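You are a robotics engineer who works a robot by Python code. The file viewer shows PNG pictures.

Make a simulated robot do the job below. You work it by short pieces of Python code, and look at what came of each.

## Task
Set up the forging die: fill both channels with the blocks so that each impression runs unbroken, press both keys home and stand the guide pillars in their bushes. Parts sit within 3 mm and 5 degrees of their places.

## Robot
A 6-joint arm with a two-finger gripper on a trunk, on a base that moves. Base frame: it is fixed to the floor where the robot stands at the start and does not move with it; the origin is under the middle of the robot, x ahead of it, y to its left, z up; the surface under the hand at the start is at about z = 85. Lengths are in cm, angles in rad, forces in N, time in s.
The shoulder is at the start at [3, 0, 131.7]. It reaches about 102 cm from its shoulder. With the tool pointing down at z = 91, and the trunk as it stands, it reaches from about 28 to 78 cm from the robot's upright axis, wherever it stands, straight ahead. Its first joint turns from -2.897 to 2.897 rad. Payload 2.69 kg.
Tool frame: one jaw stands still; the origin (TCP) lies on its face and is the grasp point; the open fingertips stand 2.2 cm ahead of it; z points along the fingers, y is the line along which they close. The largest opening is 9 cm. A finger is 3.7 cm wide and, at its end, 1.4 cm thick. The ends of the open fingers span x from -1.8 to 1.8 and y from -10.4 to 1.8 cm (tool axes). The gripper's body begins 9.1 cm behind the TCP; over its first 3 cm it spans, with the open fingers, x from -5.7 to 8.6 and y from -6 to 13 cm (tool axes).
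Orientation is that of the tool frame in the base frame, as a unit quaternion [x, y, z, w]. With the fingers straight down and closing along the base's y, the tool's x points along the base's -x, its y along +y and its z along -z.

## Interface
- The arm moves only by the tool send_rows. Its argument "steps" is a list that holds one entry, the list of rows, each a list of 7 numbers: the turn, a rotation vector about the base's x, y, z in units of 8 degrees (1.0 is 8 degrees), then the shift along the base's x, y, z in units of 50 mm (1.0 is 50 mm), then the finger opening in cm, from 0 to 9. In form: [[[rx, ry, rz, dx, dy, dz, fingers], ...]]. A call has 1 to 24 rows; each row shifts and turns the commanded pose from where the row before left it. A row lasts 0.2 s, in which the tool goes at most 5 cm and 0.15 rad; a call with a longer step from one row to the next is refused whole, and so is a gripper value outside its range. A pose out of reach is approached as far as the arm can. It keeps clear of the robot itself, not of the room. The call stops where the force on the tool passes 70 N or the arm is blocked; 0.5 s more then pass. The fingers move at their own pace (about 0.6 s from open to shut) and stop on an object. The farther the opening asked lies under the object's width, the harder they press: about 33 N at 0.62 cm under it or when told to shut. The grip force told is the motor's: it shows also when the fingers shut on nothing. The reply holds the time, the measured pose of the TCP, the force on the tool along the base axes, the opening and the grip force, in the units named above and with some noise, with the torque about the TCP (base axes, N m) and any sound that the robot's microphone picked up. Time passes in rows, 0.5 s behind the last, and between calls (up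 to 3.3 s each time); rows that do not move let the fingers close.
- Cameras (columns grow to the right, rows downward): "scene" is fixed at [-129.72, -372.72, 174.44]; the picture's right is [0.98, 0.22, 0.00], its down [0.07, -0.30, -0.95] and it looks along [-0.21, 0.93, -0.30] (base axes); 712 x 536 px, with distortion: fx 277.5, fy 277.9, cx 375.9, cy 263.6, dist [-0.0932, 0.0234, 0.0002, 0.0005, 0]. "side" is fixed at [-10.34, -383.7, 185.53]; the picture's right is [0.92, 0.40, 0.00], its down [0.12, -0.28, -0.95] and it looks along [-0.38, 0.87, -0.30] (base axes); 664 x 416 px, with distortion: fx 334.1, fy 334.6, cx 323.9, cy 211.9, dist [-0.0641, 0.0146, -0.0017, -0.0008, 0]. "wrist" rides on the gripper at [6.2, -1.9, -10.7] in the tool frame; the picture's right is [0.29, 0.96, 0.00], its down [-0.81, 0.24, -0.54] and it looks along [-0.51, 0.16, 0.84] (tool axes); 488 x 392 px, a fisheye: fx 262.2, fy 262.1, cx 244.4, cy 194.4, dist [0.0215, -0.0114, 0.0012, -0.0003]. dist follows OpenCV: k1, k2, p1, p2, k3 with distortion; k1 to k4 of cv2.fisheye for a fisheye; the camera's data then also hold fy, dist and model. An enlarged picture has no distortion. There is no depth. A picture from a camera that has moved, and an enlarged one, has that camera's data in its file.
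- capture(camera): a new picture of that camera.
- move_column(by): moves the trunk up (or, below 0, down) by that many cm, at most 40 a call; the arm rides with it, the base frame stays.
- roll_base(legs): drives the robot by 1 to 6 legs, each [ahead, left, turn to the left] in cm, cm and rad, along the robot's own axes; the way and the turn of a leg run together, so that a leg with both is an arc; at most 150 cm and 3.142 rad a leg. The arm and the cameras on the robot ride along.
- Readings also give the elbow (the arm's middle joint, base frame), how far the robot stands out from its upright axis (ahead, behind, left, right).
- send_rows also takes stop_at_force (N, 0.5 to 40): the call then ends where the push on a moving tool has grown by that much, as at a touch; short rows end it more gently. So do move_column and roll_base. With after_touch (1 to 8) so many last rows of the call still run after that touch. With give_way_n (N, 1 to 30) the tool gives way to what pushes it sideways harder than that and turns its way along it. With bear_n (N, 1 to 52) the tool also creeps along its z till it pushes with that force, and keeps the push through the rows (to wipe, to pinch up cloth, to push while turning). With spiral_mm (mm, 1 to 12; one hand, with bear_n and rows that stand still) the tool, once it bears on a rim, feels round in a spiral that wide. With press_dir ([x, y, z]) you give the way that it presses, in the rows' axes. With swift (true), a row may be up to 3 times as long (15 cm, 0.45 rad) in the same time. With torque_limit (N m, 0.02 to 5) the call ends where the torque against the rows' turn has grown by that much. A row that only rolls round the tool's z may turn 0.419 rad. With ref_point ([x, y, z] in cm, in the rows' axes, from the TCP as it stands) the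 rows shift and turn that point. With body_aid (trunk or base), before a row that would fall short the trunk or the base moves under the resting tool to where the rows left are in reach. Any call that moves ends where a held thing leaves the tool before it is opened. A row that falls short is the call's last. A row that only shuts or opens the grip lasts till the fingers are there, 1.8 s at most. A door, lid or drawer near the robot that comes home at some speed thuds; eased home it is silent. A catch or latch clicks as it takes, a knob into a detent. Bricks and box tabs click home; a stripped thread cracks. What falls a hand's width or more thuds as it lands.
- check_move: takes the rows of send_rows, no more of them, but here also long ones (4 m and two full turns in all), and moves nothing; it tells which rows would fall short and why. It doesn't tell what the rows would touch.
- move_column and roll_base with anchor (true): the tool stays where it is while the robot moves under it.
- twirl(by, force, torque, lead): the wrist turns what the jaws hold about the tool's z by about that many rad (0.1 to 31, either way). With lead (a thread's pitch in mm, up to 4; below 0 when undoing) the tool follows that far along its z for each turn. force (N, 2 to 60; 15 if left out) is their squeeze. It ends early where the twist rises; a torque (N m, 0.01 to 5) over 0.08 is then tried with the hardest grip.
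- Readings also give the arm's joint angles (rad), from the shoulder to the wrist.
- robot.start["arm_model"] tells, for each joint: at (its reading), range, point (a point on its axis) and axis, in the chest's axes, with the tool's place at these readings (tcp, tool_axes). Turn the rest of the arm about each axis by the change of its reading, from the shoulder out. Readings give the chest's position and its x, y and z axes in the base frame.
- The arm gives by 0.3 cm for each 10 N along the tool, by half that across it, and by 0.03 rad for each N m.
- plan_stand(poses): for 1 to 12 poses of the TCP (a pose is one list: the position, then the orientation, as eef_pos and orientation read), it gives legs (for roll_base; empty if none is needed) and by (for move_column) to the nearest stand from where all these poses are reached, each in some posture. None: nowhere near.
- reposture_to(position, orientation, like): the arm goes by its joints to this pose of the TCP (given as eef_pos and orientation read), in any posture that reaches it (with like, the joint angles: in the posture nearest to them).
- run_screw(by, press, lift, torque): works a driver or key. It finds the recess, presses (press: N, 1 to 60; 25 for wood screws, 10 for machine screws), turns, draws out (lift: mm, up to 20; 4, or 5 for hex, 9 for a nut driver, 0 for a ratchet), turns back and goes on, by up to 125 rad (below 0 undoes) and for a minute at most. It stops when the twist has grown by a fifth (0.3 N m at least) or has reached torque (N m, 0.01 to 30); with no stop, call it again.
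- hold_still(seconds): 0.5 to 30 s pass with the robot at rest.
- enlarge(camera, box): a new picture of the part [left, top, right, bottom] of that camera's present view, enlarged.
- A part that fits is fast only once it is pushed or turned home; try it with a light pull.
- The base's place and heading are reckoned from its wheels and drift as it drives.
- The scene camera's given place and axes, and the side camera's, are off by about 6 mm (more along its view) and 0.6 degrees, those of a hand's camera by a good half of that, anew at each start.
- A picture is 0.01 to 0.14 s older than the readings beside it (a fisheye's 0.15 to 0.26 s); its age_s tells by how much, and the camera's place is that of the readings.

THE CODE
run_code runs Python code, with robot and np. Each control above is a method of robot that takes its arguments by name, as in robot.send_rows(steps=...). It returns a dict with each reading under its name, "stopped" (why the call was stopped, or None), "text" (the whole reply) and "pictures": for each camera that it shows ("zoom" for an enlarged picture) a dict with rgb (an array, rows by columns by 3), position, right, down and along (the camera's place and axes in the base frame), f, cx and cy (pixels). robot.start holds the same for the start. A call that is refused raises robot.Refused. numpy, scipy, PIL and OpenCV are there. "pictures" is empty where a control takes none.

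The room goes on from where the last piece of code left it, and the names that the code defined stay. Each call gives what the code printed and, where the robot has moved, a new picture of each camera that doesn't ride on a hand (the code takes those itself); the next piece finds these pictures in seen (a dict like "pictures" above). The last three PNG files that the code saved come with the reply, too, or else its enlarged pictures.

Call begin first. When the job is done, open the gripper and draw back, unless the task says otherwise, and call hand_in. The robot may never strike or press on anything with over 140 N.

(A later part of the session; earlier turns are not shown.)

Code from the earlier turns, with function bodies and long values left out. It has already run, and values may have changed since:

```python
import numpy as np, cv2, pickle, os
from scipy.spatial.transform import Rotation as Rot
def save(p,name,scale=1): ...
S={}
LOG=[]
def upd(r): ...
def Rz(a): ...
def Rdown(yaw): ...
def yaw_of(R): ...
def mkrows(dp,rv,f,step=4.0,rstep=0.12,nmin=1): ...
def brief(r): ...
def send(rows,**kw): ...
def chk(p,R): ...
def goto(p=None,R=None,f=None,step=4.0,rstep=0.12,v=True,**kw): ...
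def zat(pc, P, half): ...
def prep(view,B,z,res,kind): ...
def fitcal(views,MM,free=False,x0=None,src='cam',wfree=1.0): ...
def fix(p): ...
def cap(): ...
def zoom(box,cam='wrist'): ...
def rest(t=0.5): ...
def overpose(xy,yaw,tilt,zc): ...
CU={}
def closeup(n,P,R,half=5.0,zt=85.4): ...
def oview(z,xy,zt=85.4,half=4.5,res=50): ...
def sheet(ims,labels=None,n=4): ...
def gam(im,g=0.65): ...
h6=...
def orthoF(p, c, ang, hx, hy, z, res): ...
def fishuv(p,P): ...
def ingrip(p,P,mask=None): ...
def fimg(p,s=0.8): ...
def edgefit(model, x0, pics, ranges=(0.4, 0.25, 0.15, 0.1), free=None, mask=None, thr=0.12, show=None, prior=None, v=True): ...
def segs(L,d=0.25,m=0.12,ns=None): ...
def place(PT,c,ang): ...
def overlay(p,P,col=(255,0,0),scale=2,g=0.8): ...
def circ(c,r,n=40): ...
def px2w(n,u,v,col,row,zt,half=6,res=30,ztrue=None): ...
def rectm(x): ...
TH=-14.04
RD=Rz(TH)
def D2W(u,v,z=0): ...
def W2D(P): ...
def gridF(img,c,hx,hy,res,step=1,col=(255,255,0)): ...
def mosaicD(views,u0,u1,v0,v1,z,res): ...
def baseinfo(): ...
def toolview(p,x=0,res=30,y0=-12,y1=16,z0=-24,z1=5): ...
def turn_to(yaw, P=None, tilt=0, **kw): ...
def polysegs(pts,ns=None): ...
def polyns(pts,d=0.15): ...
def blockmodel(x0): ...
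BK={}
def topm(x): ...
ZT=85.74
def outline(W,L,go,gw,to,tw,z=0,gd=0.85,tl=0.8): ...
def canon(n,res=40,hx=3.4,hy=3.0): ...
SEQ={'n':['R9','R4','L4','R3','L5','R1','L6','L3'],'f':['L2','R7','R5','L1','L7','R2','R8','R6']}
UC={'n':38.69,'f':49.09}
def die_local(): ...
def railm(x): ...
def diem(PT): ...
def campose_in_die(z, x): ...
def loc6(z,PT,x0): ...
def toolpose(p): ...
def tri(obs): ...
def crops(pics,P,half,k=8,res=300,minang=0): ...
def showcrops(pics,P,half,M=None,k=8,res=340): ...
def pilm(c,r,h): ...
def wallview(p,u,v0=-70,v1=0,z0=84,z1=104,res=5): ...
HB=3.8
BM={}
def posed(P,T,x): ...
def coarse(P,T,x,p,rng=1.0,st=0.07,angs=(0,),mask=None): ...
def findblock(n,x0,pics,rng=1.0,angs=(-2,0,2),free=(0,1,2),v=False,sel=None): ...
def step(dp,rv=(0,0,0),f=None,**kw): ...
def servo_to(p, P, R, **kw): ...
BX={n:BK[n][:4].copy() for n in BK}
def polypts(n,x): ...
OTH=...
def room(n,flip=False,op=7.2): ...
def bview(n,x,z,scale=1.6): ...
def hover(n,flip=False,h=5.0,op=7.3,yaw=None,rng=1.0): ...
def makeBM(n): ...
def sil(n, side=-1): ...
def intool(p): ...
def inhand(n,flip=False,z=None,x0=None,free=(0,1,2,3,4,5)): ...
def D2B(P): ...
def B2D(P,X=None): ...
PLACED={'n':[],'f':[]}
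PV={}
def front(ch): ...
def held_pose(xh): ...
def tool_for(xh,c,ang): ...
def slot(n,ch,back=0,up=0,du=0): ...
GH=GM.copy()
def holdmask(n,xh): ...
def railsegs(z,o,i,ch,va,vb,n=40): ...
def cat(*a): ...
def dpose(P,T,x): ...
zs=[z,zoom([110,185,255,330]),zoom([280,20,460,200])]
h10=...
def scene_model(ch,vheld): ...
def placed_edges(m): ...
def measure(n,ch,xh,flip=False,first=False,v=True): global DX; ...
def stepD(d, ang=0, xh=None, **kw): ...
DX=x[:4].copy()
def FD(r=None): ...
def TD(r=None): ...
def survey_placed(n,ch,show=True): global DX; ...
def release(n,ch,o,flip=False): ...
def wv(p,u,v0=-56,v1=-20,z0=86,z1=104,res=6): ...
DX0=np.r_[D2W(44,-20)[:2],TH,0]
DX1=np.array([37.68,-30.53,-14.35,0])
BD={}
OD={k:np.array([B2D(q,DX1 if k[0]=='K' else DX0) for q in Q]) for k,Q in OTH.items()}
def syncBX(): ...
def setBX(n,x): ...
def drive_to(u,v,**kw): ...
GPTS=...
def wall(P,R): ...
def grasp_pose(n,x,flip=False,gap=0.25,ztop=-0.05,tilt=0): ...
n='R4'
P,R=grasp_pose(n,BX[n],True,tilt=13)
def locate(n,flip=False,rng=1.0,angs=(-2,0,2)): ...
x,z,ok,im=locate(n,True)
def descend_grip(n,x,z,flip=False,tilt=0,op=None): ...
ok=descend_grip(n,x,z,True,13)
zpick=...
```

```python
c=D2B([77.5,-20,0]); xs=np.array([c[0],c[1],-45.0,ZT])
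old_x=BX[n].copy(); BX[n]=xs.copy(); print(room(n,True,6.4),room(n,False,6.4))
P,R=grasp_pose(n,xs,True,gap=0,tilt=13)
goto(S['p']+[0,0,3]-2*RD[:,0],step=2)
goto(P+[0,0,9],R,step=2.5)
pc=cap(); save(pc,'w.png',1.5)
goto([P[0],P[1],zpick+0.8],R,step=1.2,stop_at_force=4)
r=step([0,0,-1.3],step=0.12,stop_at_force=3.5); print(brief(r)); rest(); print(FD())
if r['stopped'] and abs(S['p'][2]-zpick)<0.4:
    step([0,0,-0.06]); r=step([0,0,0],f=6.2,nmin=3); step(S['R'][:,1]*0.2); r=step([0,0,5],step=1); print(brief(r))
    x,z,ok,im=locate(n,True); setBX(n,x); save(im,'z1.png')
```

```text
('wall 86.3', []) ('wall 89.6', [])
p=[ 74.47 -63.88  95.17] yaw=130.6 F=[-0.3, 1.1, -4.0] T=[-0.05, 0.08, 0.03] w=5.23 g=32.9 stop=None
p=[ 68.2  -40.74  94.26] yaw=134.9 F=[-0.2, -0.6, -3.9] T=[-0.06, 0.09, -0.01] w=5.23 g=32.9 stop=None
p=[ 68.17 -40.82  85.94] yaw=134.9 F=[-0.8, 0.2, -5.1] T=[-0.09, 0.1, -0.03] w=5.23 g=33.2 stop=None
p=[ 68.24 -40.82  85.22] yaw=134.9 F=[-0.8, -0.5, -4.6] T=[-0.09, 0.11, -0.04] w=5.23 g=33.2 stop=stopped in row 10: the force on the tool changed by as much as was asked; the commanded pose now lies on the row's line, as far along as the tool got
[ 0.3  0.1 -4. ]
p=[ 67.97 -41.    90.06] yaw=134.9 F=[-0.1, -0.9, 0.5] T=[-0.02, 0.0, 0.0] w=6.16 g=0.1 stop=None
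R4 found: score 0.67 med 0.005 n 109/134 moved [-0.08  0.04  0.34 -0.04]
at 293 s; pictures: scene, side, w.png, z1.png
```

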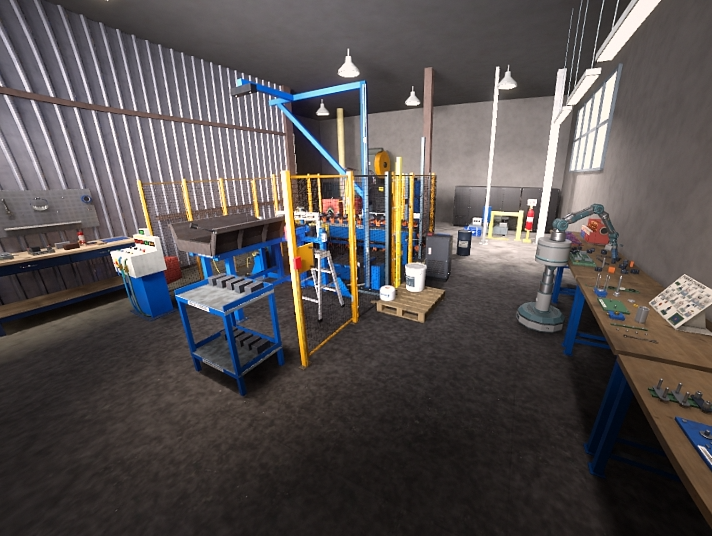

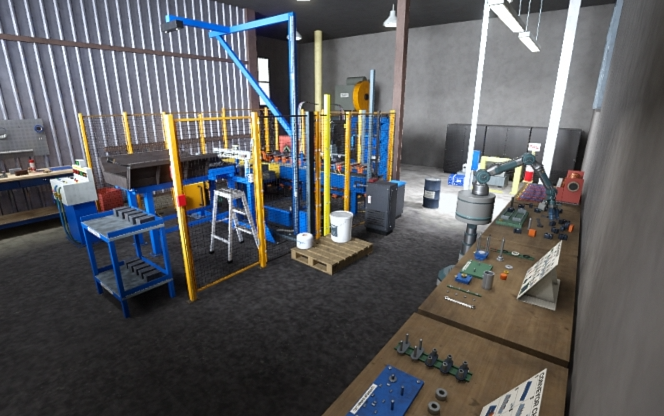

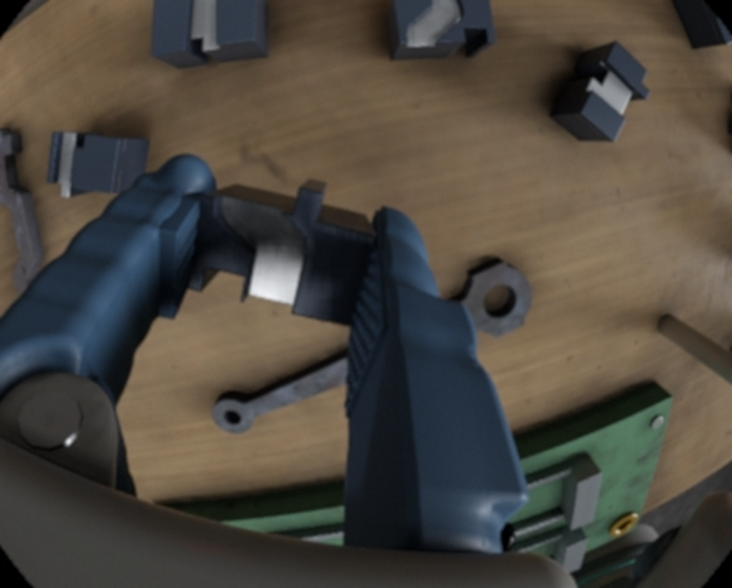

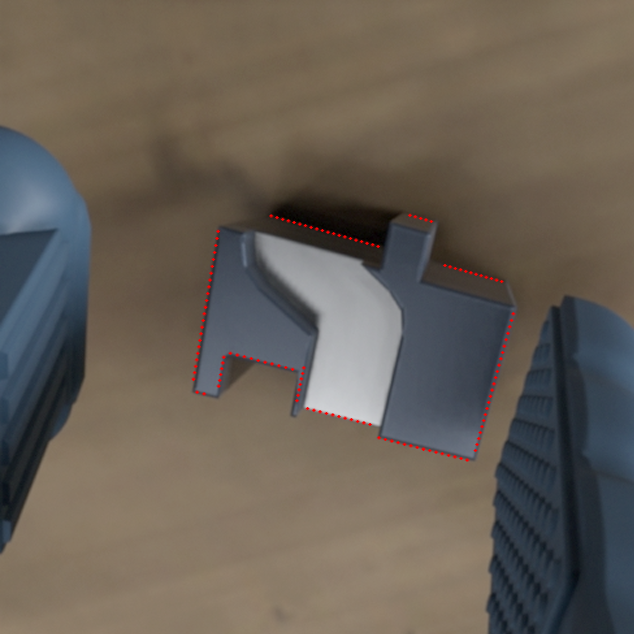

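```python
h11=r'''
class Halt(Exception): pass
def unwrap_yaw(yaw,P):
    b=baseinfo(); az=np.degrees(np.arctan2(P[1]-b[1],P[0]-b[0])); y=(yaw-az+180)%360-180
    if abs(y)>169: raise Halt('wrist roll out of range %.0f'%y)
    return az+y
def rise(z=101.5):
    if S['p'][2]<z-0.3:
        r=step([0,0,z-S['p'][2]],step=2.5)
        if r['stopped']: raise Halt(r['text'])
def travel(P,R,z=101.5):
    rise(z); yaw=unwrap_yaw(yaw_of(R),P); T=np.array([P[0],P[1],z])
    # keep the path off the robot's own middle and off the wall
    r=turn_to(yaw,T,0,step=3.5)
    if r['stopped'] or np.linalg.norm(S['p']-T)>0.8: raise Halt('travel '+r['text'])
def sil2(n):
    P,T=sil(n,-1); b=BM[n]; h=b['L']/2-0.005; w=b['W']/2-0.005
    return cat((P,T),segs([((-h,-w,-1.7),(-h,-w,-HB))],d=0.15))
def inhand(n,x0=None,z=None):
    b=BM[n]
    if z is None: z=zoom([95,85,275,245])
    q=intool(z); P,T=sil2(n); xn=np.array([-(2.05-b['L']/2),-b['W']/2+0.06,0.1,0.05,0,0])
    if x0 is None: x0,s=coarse(P,T,xn,q,0.4,0.05,angs=(0,))
    pr=lambda x:np.r_[np.full(20,(x[2]-0.1)*0.02),np.full(10,x[4]*0.03),np.full(4,x[5]*0.01)]
    x=edgefit(lambda x:posed(P,T,x),x0,[q],ranges=(0.15,0.1,0.07,0.07),free=[0,1,2,3,5],mask=False,v=False,prior=pr)
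    print('in hand',np.round(x,2),'nominal',np.round(xn[:2],2),'med %.3f n %d/%d'%(edgefit.med,edgefit.n,len(P)))
    return x,overlay(q,posed(P,T,x)[0],scale=1.3,g=0.7),z
def pick(n,op=None,rng=1.4):
    syncBX(); W=BM[n]['W']; op=op or W+1.1
    P,R=grasp_pose(n,BX[n]); print(n,'room',room(n,False,op))
    if wall(P,R)>98.3: raise Halt('wall')
    travel(P,R)
    c=chk(P,R)
    if 'every row is in reach' not in c['text']: raise Halt(c['text'])
    goto(P+[0,0,5],R,f=op,step=2.5,v=False)
    x,z,ok,im1=locate(n,rng=rng); pick.ims=[im1]
    if not ok: save(im1,'z1.png'); save(cap(),'w.png',1.5); raise Halt('not found')
    if np.abs(x[:2]-BX[n][:2]).max()>0.5:
        setBX(n,x); P,R=grasp_pose(n,BX[n]); goto(P+[0,0,5],R,v=False)
        x,z,ok,im1=locate(n,rng=0.6); pick.ims=[im1]
        if not ok: save(im1,'z1.png'); raise Halt('not found 2')
    setBX(n,x)
    if not descend_grip(n,x,z): save(cap(),'w.png',1.5); raise Halt('grip')
    r=step([0,0,1.0],step=0.5); r=step([0,0,4.0],step=1.5); rest(); print('weight',FD())
    xh,im2,zh=inhand(n); pick.ims.append(im2); pick.z=zh
    if FD()[2]>-2.5: raise Halt('no weight')
    return xh
'''
exec(h11)
n='R4'; xh=pick(n); save(np.hstack(pick.ims),'z1.png')
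```

```text
R4 room ('wall 89.5', [])
p=[ 72.41 -37.29 101.46] yaw=-44.3 F=[-0.2, 0.3, 0.2] T=[0.02, -0.03, 0.01] w=6.16 g=0.1 stop=None
R4 found: score 0.69 med 0.001 n 86/129 moved [0.16 0.07 0.51 0.2 ]
Traceback (most recent call last):
  File "code55", line 51, in <module>
    n='R4'; xh=pick(n); save(np.hstack(pick.ims),'z1.png')
               ~~~~^^^
Halt: not found
at 303 s; pictures: scene, side, z1.png, w.png
```

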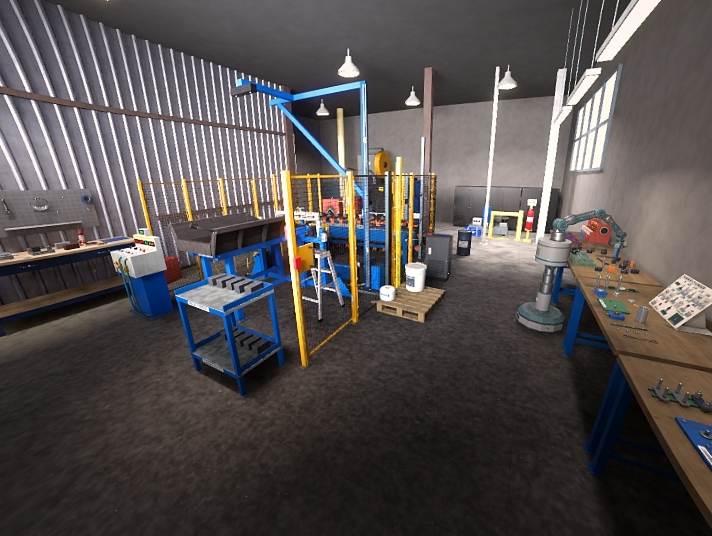

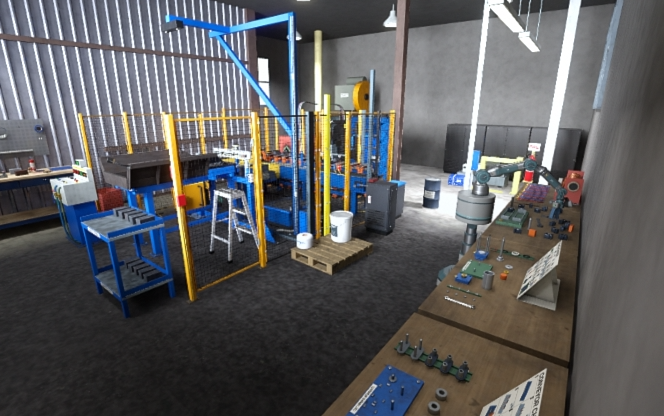

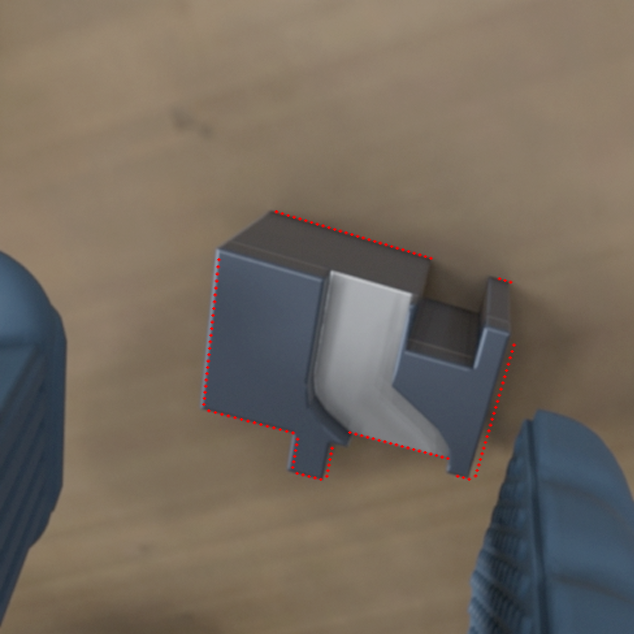

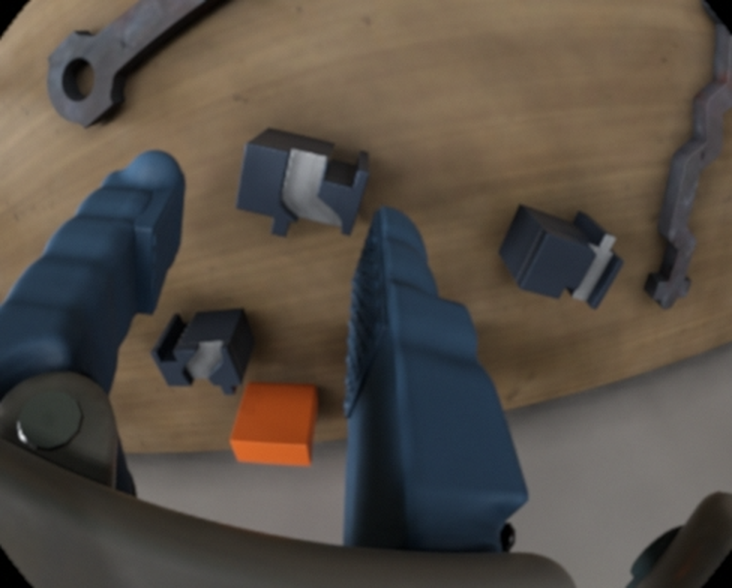

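```python
def fimg(p,s=0.8):
    if 'fl2' not in p:
        a=cv2.GaussianBlur(np.asarray(p['rgb']).astype(np.float32),(0,0),s); l=np.log(a+12)
        p['fl2']=np.stack([0.7*np.sqrt(a.mean(-1)+4),4.5*(l[...,0]-l[...,2]),8*(l[...,1]-(l[...,0]+l[...,2])/2)],-1).astype(np.float32)
    return p['fl2']
exec(h6[h6.index('def edgefit'):h6.index('def segs')].replace("f_scale=max(rg/5,0.015)","f_scale=max(rg/3,0.02)"))
x,z,ok,im=locate(n); print(ok)
xo,imo,_=inhand('R9',z=zs[0]) if False else (None,None,None)
save(np.hstack([im,cv2.resize(np.clip(128+fimg(z)[...,1]*40,0,255).astype(np.uint8),im.shape[1::-1])[...,None].repeat(3,2)]),'z1.png')
```

```text
R4 found: score 0.66 med 0.008 n 109/129 moved [ 0.11 -0.04  0.15  0.1 ]
True
at 303 s; pictures: scene, side, z1.png
```

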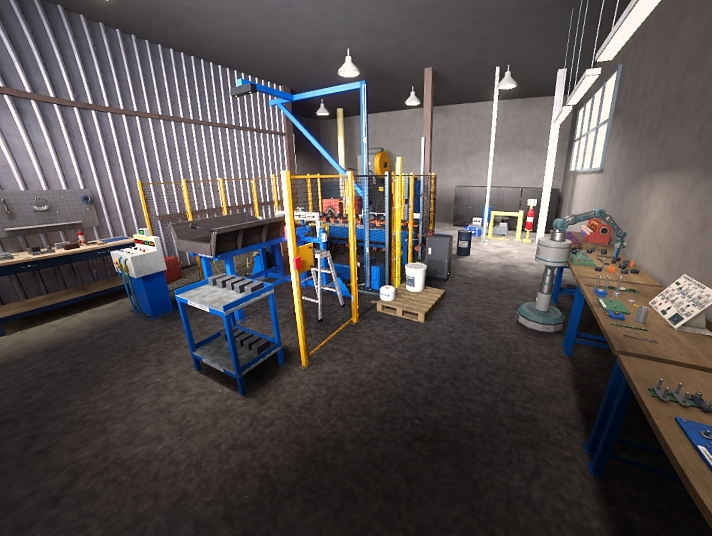

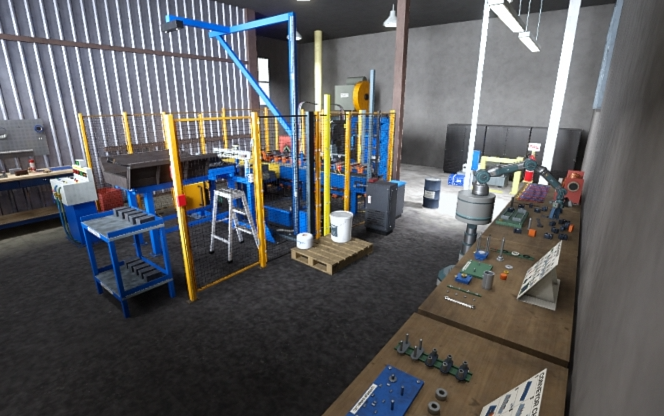

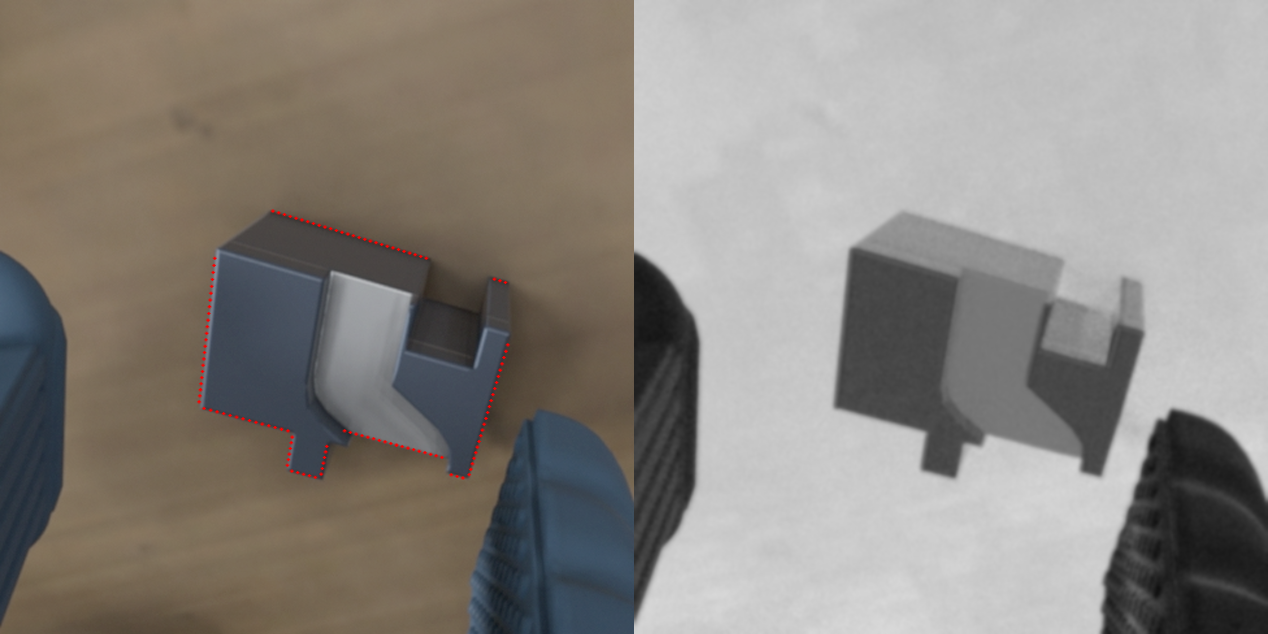

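```python
BK2={}
for m in BK:
    x0=BK[m].copy(); free=[0,1,2,4,5,6,7]+([8,9] if x0[9]>0 else [])
    ns_=polyns(outline(*x0[4:10]),0.1)
    P0,T0=polysegs(outline(*x0[4:10]),ns_)
    d=np.linalg.norm(P0[:,None,:2]-BM[m]['P'][None,:,:2],axis=-1); zl=BM[m]['P'][d.argmin(1),2]
    def mod(x):
        P,T=place(polysegs(outline(*x[4:10],z=x[3]),ns_),x[:2],x[2]); P[:,2]+=zl; return P,T
    x=edgefit(mod,x0,CU[m][-1:],free=free,ranges=(0.12,0.1,0.08),v=False,prior=lambda x:(x-x0)*0.03,mask=False); BK2[m]=x
    print(m,'W %.3f L %.3f (model %.2f) groove %.2f %.2f tongue %.2f %.2f med %.3f'%(x[4],x[5],BM[m]['L'],*x[6:],edgefit.med))
exec(h11[h11.index('def pick'):].replace("def pick(n,op=None,rng=1.4):","def pick(n,op=None,rng=1.4,here=False):").replace("    travel(P,R)\n","    if not here: travel(P,R)\n"))
xh=pick(n,here=True); save(np.hstack(pick.ims),'z1.png')
```

```text
L1 W 5.825 L 3.593 (model 3.61) groove 1.49 0.87 tongue -1.55 1.12 med 0.003
L2 W 5.790 L 3.271 (model 3.32) groove -0.53 1.30 tongue -1.52 0.66 med 0.003
L3 W 5.203 L 3.170 (model 3.12) groove 0.49 1.25 tongue 0.00 0.00 med 0.002
L4 W 5.184 L 3.654 (model 3.61) groove -0.47 0.72 tongue -1.49 1.20 med 0.003
L5 W 5.224 L 3.770 (model 3.69) groove 1.50 0.76 tongue -0.49 1.24 med 0.002
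L6 W 5.217 L 3.575 (model 3.50) groove -1.49 0.72 tongue 0.50 1.19 med 0.003
L7 W 5.814 L 3.078 (model 3.08) groove -1.52 1.30 tongue 0.50 0.67 med 0.003
R1 W 5.227 L 3.159 (model 3.27) groove -0.51 1.27 tongue -1.51 0.71 med 0.002
R2 W 5.817 L 3.465 (model 3.43) groove 0.50 0.75 tongue 1.50 1.23 med 0.002
R3 W 5.235 L 2.883 (model 2.82) groove -1.50 1.26 tongue 1.51 0.75 med 0.002
R4 W 5.213 L 2.970 (model 2.96) groove 1.49 1.26 tongue -0.50 0.73 med 0.003
R5 W 5.810 L 2.973 (model 2.90) groove 0.47 1.21 tongue 1.50 0.69 med 0.002
R6 W 5.815 L 3.773 (model 3.76) groove -0.49 0.78 tongue 0.00 0.00 med 0.002
R7 W 5.809 L 3.790 (model 3.81) groove -1.50 0.79 tongue 0.51 1.20 med 0.003
R8 W 5.812 L 2.868 (model 2.87) groove 1.49 1.40 tongue -0.50 0.70 med 0.002
R9 W 5.142 L 3.566 (model 3.57) groove 0.55 0.83 tongue 1.51 1.12 med 0.002
R4 room ('wall 89.5', [])
R4 found: score 0.65 med 0.007 n 100/129 moved [0.08 0.   0.25 0.22]
p=[ 72.58 -37.15  85.63] yaw=-44.4 F=[0.2, 0.0, 0.3] T=[0.02, 0.0, 0.04] w=6.31 g=0.2 stop=None
p=[ 72.45 -37.17  85.59] yaw=-44.6 F=[-0.7, -1.5, -0.1] T=[0.03, -0.03, 0.0] w=5.16 g=33.1 stop=None
weight [ 0.   0.2 -4.5]
in hand [-0.44 -2.54 -0.04  0.21  0.    1.04] nominal [-0.57 -2.54] med 0.008 n 142/142
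at 311 s; pictures: scene, side, z1.png
```

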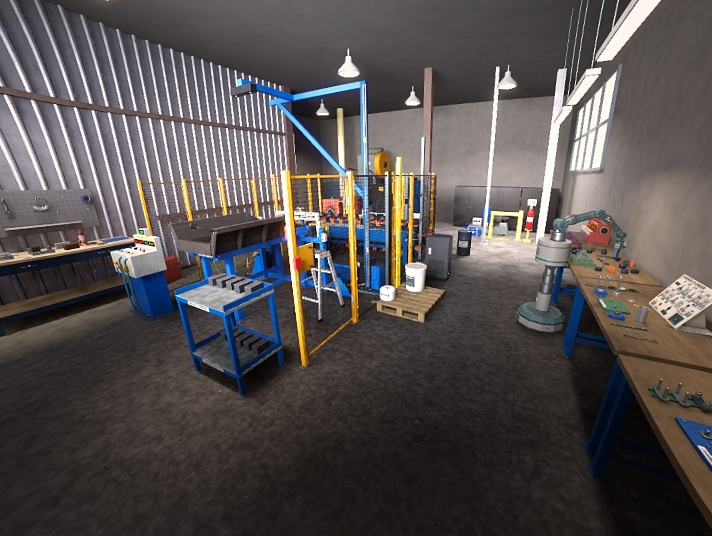

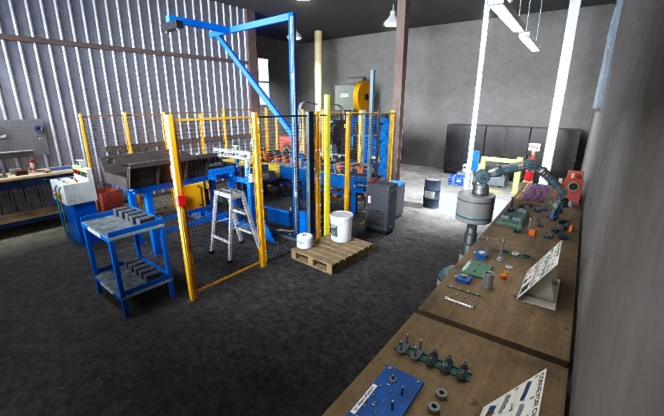

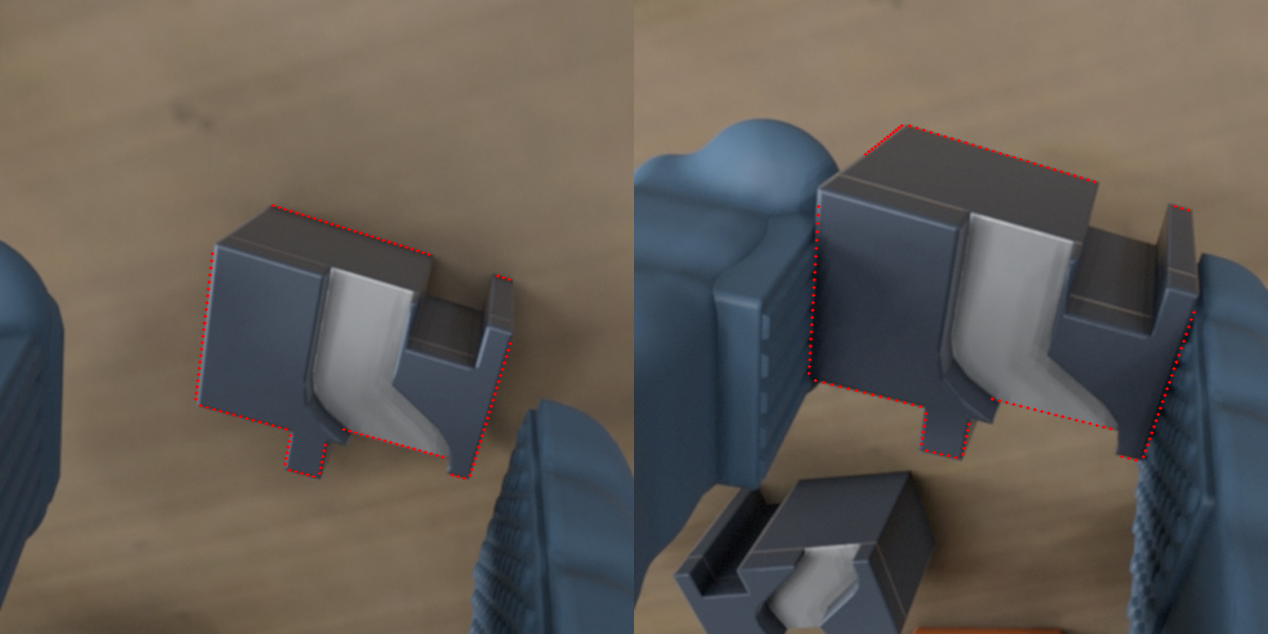

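```python
def makeBM(n):
    x=BK2[n]; W=5.2 if x[4]<5.5 else 5.8; L=round(x[5]+0.03,1)-0.03
    sn=lambda o: round(o-0.5)+0.5
    go=sn(x[6]); gw=0.78 if x[7]<1.05 else 1.28
    to,tw=(sn(x[8]),0.69 if x[9]<0.9 else 1.19) if x[9]!=0 else (0,0)
    pts=outline(W,L,go,gw,to,tw); P,T=polysegs(pts,polyns(pts,0.12))
    d=np.linalg.norm(P[:,None,:2]-BM[n]['P'][None,:,:2],axis=-1); P[:,2]=BM[n]['P'][d.argmin(1),2]; keep=d.min(1)<0.12
    BM[n]=dict(W=W,L=L,go=go,gw=gw,to=to,tw=tw,P=P[keep],T=T[keep],pts=np.array(pts)[:,:2])
for m in BK2: makeBM(m)
print({c:round(sum(BM[m]['L'] for m in SEQ[c]),2) for c in SEQ})
h12=r'''
def joint_zoom(n,xh):
    b=BM[n]; Q=posed(np.array([[-b['L']/2,b['go'],-0.3]]),np.zeros((1,3)),xh)[0]; uv=fishuv(intool({}),Q)[0]
    return gam(zoom([uv[0]-32,uv[1]-36,uv[0]+32,uv[1]+28])['rgb'],0.6)
def check_slip(n,xh):
    x,im,z=inhand(n,x0=xh)
    if np.abs(x[[0,1,3]]-xh[[0,1,3]]).max()>0.2: save(im,'z1.png'); raise Halt('slipped?')
def lower_in(n,ch,xh,here=False):
    P,R=tool_for(xh,D2B(slot(n,ch,1.25,4.6)),DX[2]-90)
    if not here: travel(P,R)
    c=chk(P-[0,0,4.6],R)
    if 'every row is in reach' not in c['text']: raise Halt(c['text'])
    goto(P,R,step=2,v=False); print('joints',S['q'])
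    o=measure(n,ch,xh,first=True); lower_in.ims=[o['im']]
    if abs(o['c'][0]-UC[ch])>1.3 or abs(o['gap']-1.25)>1.3 or abs(o['up']-4.6)>0.5: save(o['im'],'z1.png'); raise Halt('off')
    check_slip(n,xh)
    if abs(o['c'][0]-UC[ch])>0.15 or abs(o['gap']-1.25)>0.15 or abs(o['ang'])>0.4:
        stepD([UC[ch]-o['c'][0],o['gap']-1.25,0],-o['ang'],xh); o=measure(n,ch,xh)
    r=stepD([UC[ch]-o['c'][0],o['gap']-1.25,1.7-o['up']],-o['ang'],xh,step=0.6,stop_at_force=5)
    if r['stopped']: raise Halt('touch above rails '+brief(r))
    for i in range(3):
        o=measure(n,ch,xh); e=UC[ch]+0.01-o['c'][0]
        if abs(e)<0.04 and abs(o['ang'])<0.5: break
        stepD([e,0,0],-o['ang'] if abs(o['ang'])>0.3 else 0,xh)
    r=stepD([0,0,0.5-o['up']],step=0.3,stop_at_force=5)
    if r['stopped']: o=measure(n,ch,xh); save(o['im'],'z1.png'); raise Halt('touch in rails '+brief(r))
    r=stepD([0,0,-0.9],step=0.1,stop_at_force=3.5)
    o=measure(n,ch,xh); lower_in.ims.append(o['im']); print('touch F',FD(),bool(r['stopped']))
    if not r['stopped'] or o['up']>0.35: save(o['im'],'z1.png'); raise Halt('no floor')
    stepD([0,0,0.08]); return o
def slide(n,ch,xh,o,bias=0.01):
    if o['gap']>1.0: stepD([0,o['gap']-0.95,0],step=0.15)
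    offs=[0,0,0.04,-0.04,0.07,-0.07]
    for k in range(len(offs)):
        for i in range(3):
            rest(1.0); o=measure(n,ch,xh); e=UC[ch]+o['du']+bias+offs[k]-o['c'][0]
            if abs(e)<0.022 or o['gap']<0.66: break
            stepD([np.clip(e,-0.12,0.12),0,0])
        r=stepD([0,o['gap']+0.28,0],step=0.08,stop_at_force=9)
        o=measure(n,ch,xh); print('  try',k,'F',FD(),'stopped',bool(r['stopped']))
        if o['gap']<0.1: return o
        if o['gap']>0.66: stepD([0,-0.12,0])
    save(np.hstack([joint_zoom(n,xh),cv2.resize(o['im'],(488,488))]),'z1.png'); raise Halt('not mated')
'''
exec(h12)
xh,im,_=inhand(n,x0=xh)
ch='n'; o=lower_in(n,ch,xh); save(np.hstack(lower_in.ims),'z1.png')
```

```text
{'n': np.float64(26.76), 'f': np.float64(26.76)}
in hand [-0.44 -2.54 -0.05  0.19  0.    0.77] nominal [-0.56 -2.54] med 0.008 n 148/143
p=[ 37.11 -21.7  101.73] yaw=-104.1 F=[-0.4, 0.4, -3.8] T=[-0.05, -0.13, -0.02] w=5.16 g=32.7 stop=None
joints [-0.56   0.675  0.     2.278  0.01   0.187  2.37 ]
held du -0.03 gap 1.33 up 4.46 ang -0.32 tilt [ 0.22 -0.06] | die [ 37.67 -30.52 -14.32  -0.05] med 0.014 prev du 0.03 v -6.70 (was -6.69) ang 0.1 med 0.010
in hand [-0.42 -2.55 -0.17  0.2   0.    1.16] nominal [-0.56 -2.54] med 0.006 n 136/143
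held du 0.00 gap 1.30 up 1.64 ang 0.11 tilt [0.01 0.14] | die [ 37.76 -30.59 -14.3    0.02] med 0.012 prev du 0.09 v -6.68 (was -6.69) ang -0.0 med 0.006
held du 0.05 gap 1.31 up -0.07 ang 0.13 tilt [0.02 0.1 ] | die [ 37.66 -30.54 -14.38   0.05] med 0.011 prev du 0.06 v -6.66 (was -6.69) ang -0.7 med 0.008
touch F [-0.1 -0.2 -3.6] True
at 325 s; pictures: scene, side, z1.png
```

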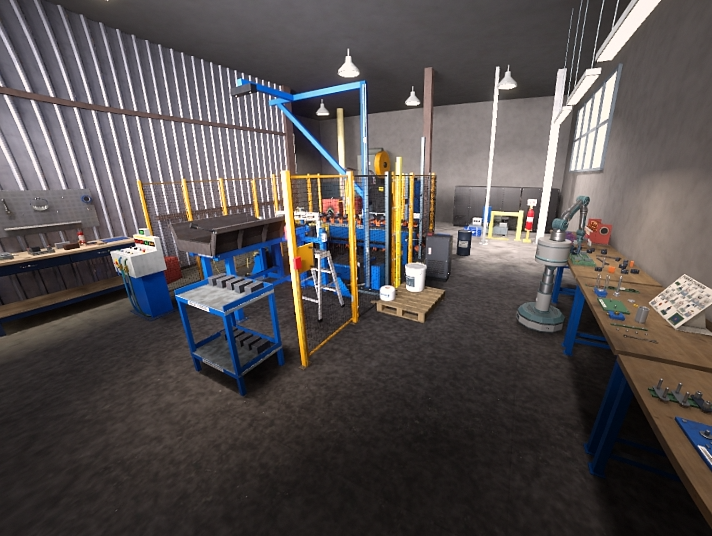

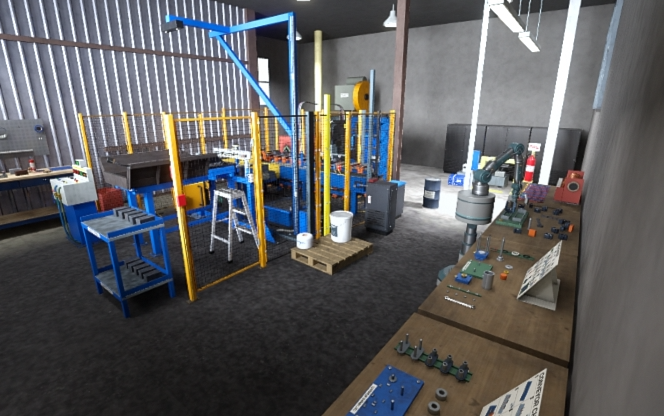

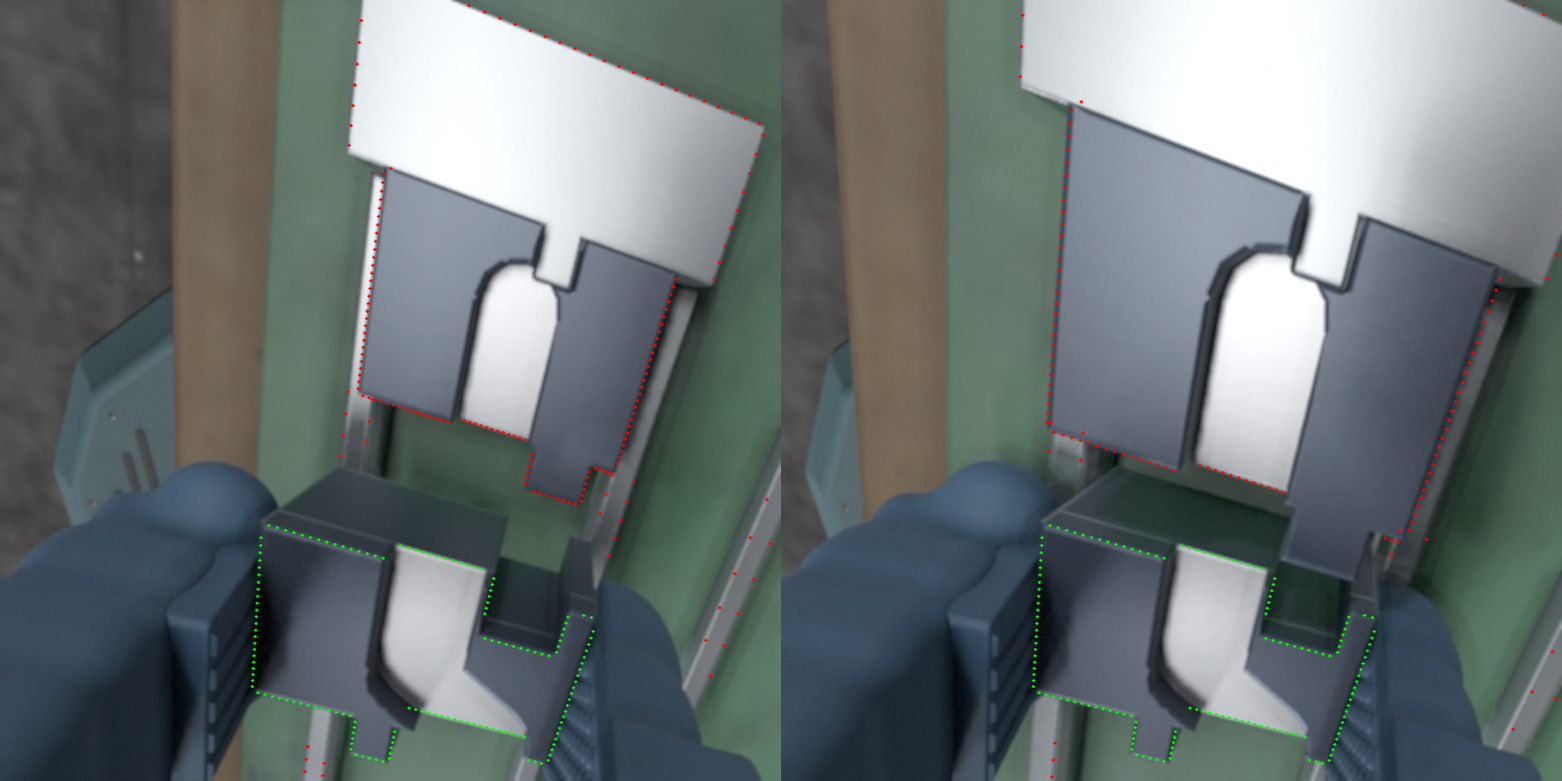

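```python
src=h10[h10.index('def measure'):h10.index('def stepD')]
src=src.replace("xb=edgefit(lambda x:posed(Pb,Tb,x),x0,zs[:2],ranges=(0.2,0.12,0.08),free=[0,1,2],mask=mk,v=False)",
 "mb=mk if c[2]-ZPL-HB>0.6 else GH; a0=x0[2]; xb=edgefit(lambda x:posed(Pb,Tb,x),x0,zs[:1],ranges=(0.2,0.12,0.08),free=[0,1,2,3],mask=mb,v=False,prior=lambda x:np.r_[np.full(6,(x[2]-a0)*0.02),np.full(4,(x[3]-x0[3])*0.1)])")
src=src.replace("Qb[~ingrip(zs[0],Qb,mk)]","Qb[~ingrip(zs[0],Qb,mb)]")
exec(src)
def slide(n,ch,xh,o,bias=0.01):
    if o['gap']>1.0: stepD([0,o['gap']-0.95,0],step=0.15)
    for i in range(3):
        rest(1.0); o=measure(n,ch,xh); e=UC[ch]+np.clip(o['du'],-0.06,0.06)+bias-o['c'][0]
        if abs(e)<0.022: break
        stepD([np.clip(e,-0.12,0.12),0,0])
    slide.ims=[joint_zoom(n,xh)]
    for k in range(6):
        r=stepD([0,o['gap']+0.3,0],step=0.08,stop_at_force=9)
        o=measure(n,ch,xh); print('  try',k,'F',FD(),'stopped',bool(r['stopped']))
        if o['gap']<0.12 and (r['stopped'] or FD()[1]<-2): slide.ims.append(joint_zoom(n,xh)); return o
        if o['gap']>0.62:
            slide.ims.append(joint_zoom(n,xh))
            e=UC[ch]+np.clip(o['du'],-0.06,0.06)+bias-o['c'][0]; s=1 if e>=0 else -1; a=0.10+0.04*k
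            pre=max(0.0,0.16+FD()[1]/50)
            rows=[]
            for d in [(0,pre,0),(s*a,0,0),(0,0,0),(-2*s*a,0,0),(0,0,0),(s*a+e,0,0)]:
                rows+=mkrows(Rz(DX[2])@np.array(d,float),np.zeros(3),S['f'],step=0.06)
            send(rows); o=measure(n,ch,xh); print('  wiggled F',FD())
            if o['gap']>0.62 and FD()[1]<-3: stepD([0,-0.1,0])
    save(np.hstack([joint_zoom(n,xh),cv2.resize(o['im'],(488,488))]),'z1.png'); raise Halt('not mated')
o=slide(n,ch,xh,o); save(sheet(slide.ims+[cv2.resize(o['im'],(488,488))],n=3),'z1.png')
```

```text
held du 0.05 gap 0.83 up 0.06 ang 0.12 tilt [-0.01  0.1 ] | die [ 37.74 -30.65 -14.29   0.01] med 0.011 prev du 0.04 v -6.74 (was -6.69) ang -0.6 med 0.010
held du 0.04 gap 0.84 up 0.04 ang 0.12 tilt [-0.01  0.1 ] | die [ 37.74 -30.66 -14.29   0.03] med 0.012 prev du 0.04 v -6.73 (was -6.69) ang -0.7 med 0.011
held du -0.01 gap -0.06 up 0.00 ang 0.06 tilt [0.1 0.1] | die [ 37.67 -30.61 -14.41  -0.03] med 0.010 prev du -0.03 v -6.75 (was -6.69) ang -0.2 med 0.005
  try 0 F [ 0.3 -6.1 -2.8] stopped False
at 333 s; pictures: scene, side, z1.png
```

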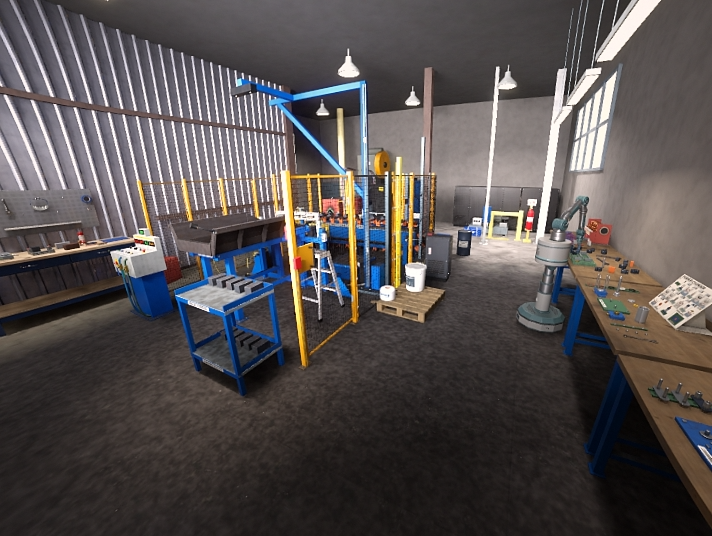

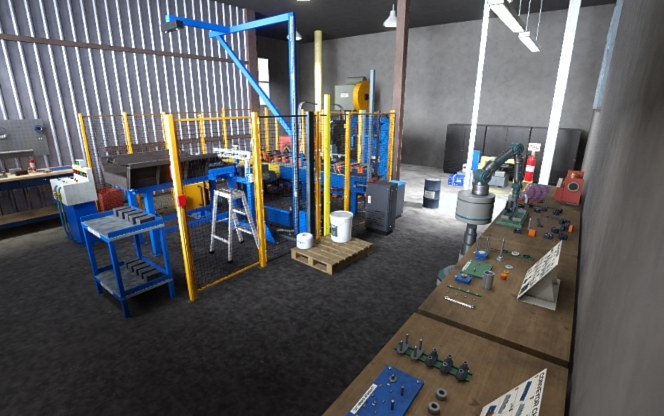

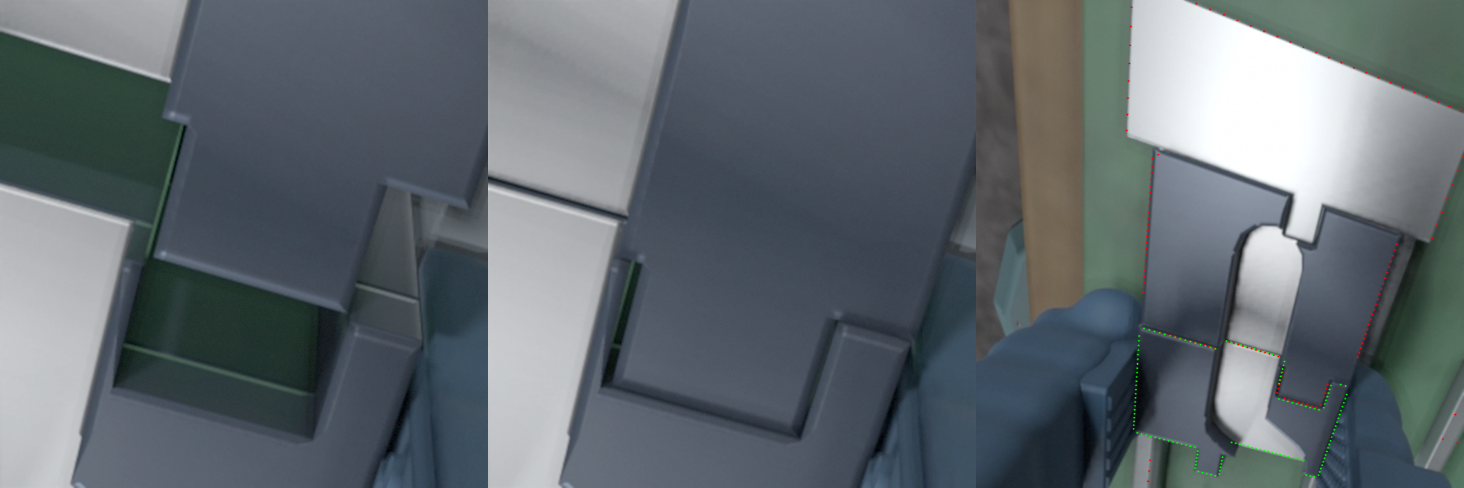

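```python
def release(n,ch,o):
    back=np.clip((-FD()[1]-2)/70,0,0.12)
    r=stepD([0,-back,-0.12]); r=rest(); print('set down F',FD())
    W=BM[n]['W']
    r=step([0,0,0],f=W+0.9,nmin=3)
    r=stepD([0.2,-0.05,0]); r=stepD([0,0,3.0],step=0.75,stop_at_force=6)
    if r['stopped']: raise Halt('lift '+brief(r))
    r=stepD([0,0,2.0],step=1.5); print(brief(r))
    PLACED[ch].append(n); PV[n]=np.array([o['c'][0],o['c'][1],0.0]); BX.pop(n,None)
    return survey_placed(n,ch)
im=release(n,ch,o); save(im,'z2.png',0.8)
def relocate():
    # find the die again after a drive
    global DX
    b=B2D([*baseinfo()[:2],0]); v=float(np.clip(b[1],-30,-12))
    travel(D2B([50,v,0]),Rdown(DX[2]-90),z=104); rest(); pc=cap()
    T=[zoom([60,0,270,210]),zoom([110,185,255,330]),zoom([270,10,460,200])]
    P,Tt=scene_model('f',0)
    x4,s=coarse(P-[44,-20,0],Tt,DX,T[0],1.6,0.1,angs=(-1,0,1),mask=GH)
    x=edgefit(lambda x:dpose(P,Tt,x),np.r_[x4,0,0],T,ranges=(0.4,0.3,0.2,0.12),free=[0,1,2],mask=GH,v=False)
    print('die moved by',np.round(x[:3]-DX[:3],2),'med %.3f n %d'%(edgefit.med,edgefit.n)); 
    Q=dpose(P,Tt,x)[0]; relocate.im=overlay(pc,Q[~ingrip(pc,Q,GH)],scale=1.5)
    if edgefit.med>0.035: save(relocate.im,'w.png'); raise Halt('die not found')
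    DX=np.r_[x[:3],0.0]; syncBX()
def change_stand(u,v):
    rise(104); b=B2D([*baseinfo()[:2],0])
    travel(D2B([b[0]+48,b[1]+(8 if v<b[1] else -8),0]),Rdown(DX[2]-90),z=104)
    r=drive_to(u,v)
    if r['stopped']: raise Halt(r['text'])
    relocate()
change_stand(8,8); save(relocate.im,'w.png')
n='L4'; xh=pick(n); save(np.hstack(pick.ims),'z1.png')
```

```text
set down F [-0.5 -4.  -2.8]
p=[ 37.5  -20.57  93.54] yaw=-104.2 F=[-0.7, 0.2, -0.2] T=[0.02, 0.01, -0.02] w=6.09 g=0.1 stop=None
R4 sits: du -0.01 v -10.00 gap 0.04 ang 0.5 med 0.004
p=[ 44.5  -62.96 103.95] yaw=-104.4 F=[-0.1, -0.2, 0.5] T=[0.01, -0.02, 0.04] w=6.09 g=0.1 stop=None
base [7.9 8.8] p=[ 54.2  -14.11 103.91] yaw=-105.4 F=[0.1, -0.7, -0.6] T=[0.04, -0.02, 0.0] w=6.09 g=0.0 stop=None
p=[ 45.52 -24.16 104.23] yaw=-104.8 F=[0.1, 0.0, 1.2] T=[0.02, 0.02, 0.02] w=6.09 g=0.2 stop=None
die moved by [-0.2  -0.31 -0.35] med 0.031 n 421
L4 room ('wall 73.4', [])
p=[ 65.27   0.42 101.19] yaw=-160.7 F=[-0.8, -0.2, -0.6] T=[-0.01, -0.05, 0.03] w=6.09 g=0.0 stop=None
L4 found: score 0.64 med 0.009 n 126/148 moved [0.06 0.27 0.08 0.14]
p=[65.    0.29 85.45] yaw=-160.7 F=[-0.4, -0.2, 0.2] T=[-0.03, 0.02, 0.01] w=6.31 g=0.1 stop=None
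p=[65.03  0.54 85.62] yaw=-160.9 F=[-1.4, 0.8, 0.7] T=[-0.06, 0.02, -0.01] w=5.22 g=32.7 stop=None
weight [-0.  -0.1 -5.4]
in hand [-0.22 -2.53  0.21  0.33  0.   -0.05] nominal [-0.21 -2.54] med 0.003 n 160/161
at 361 s; pictures: scene, side, z2.png, w.png, z1.png
```

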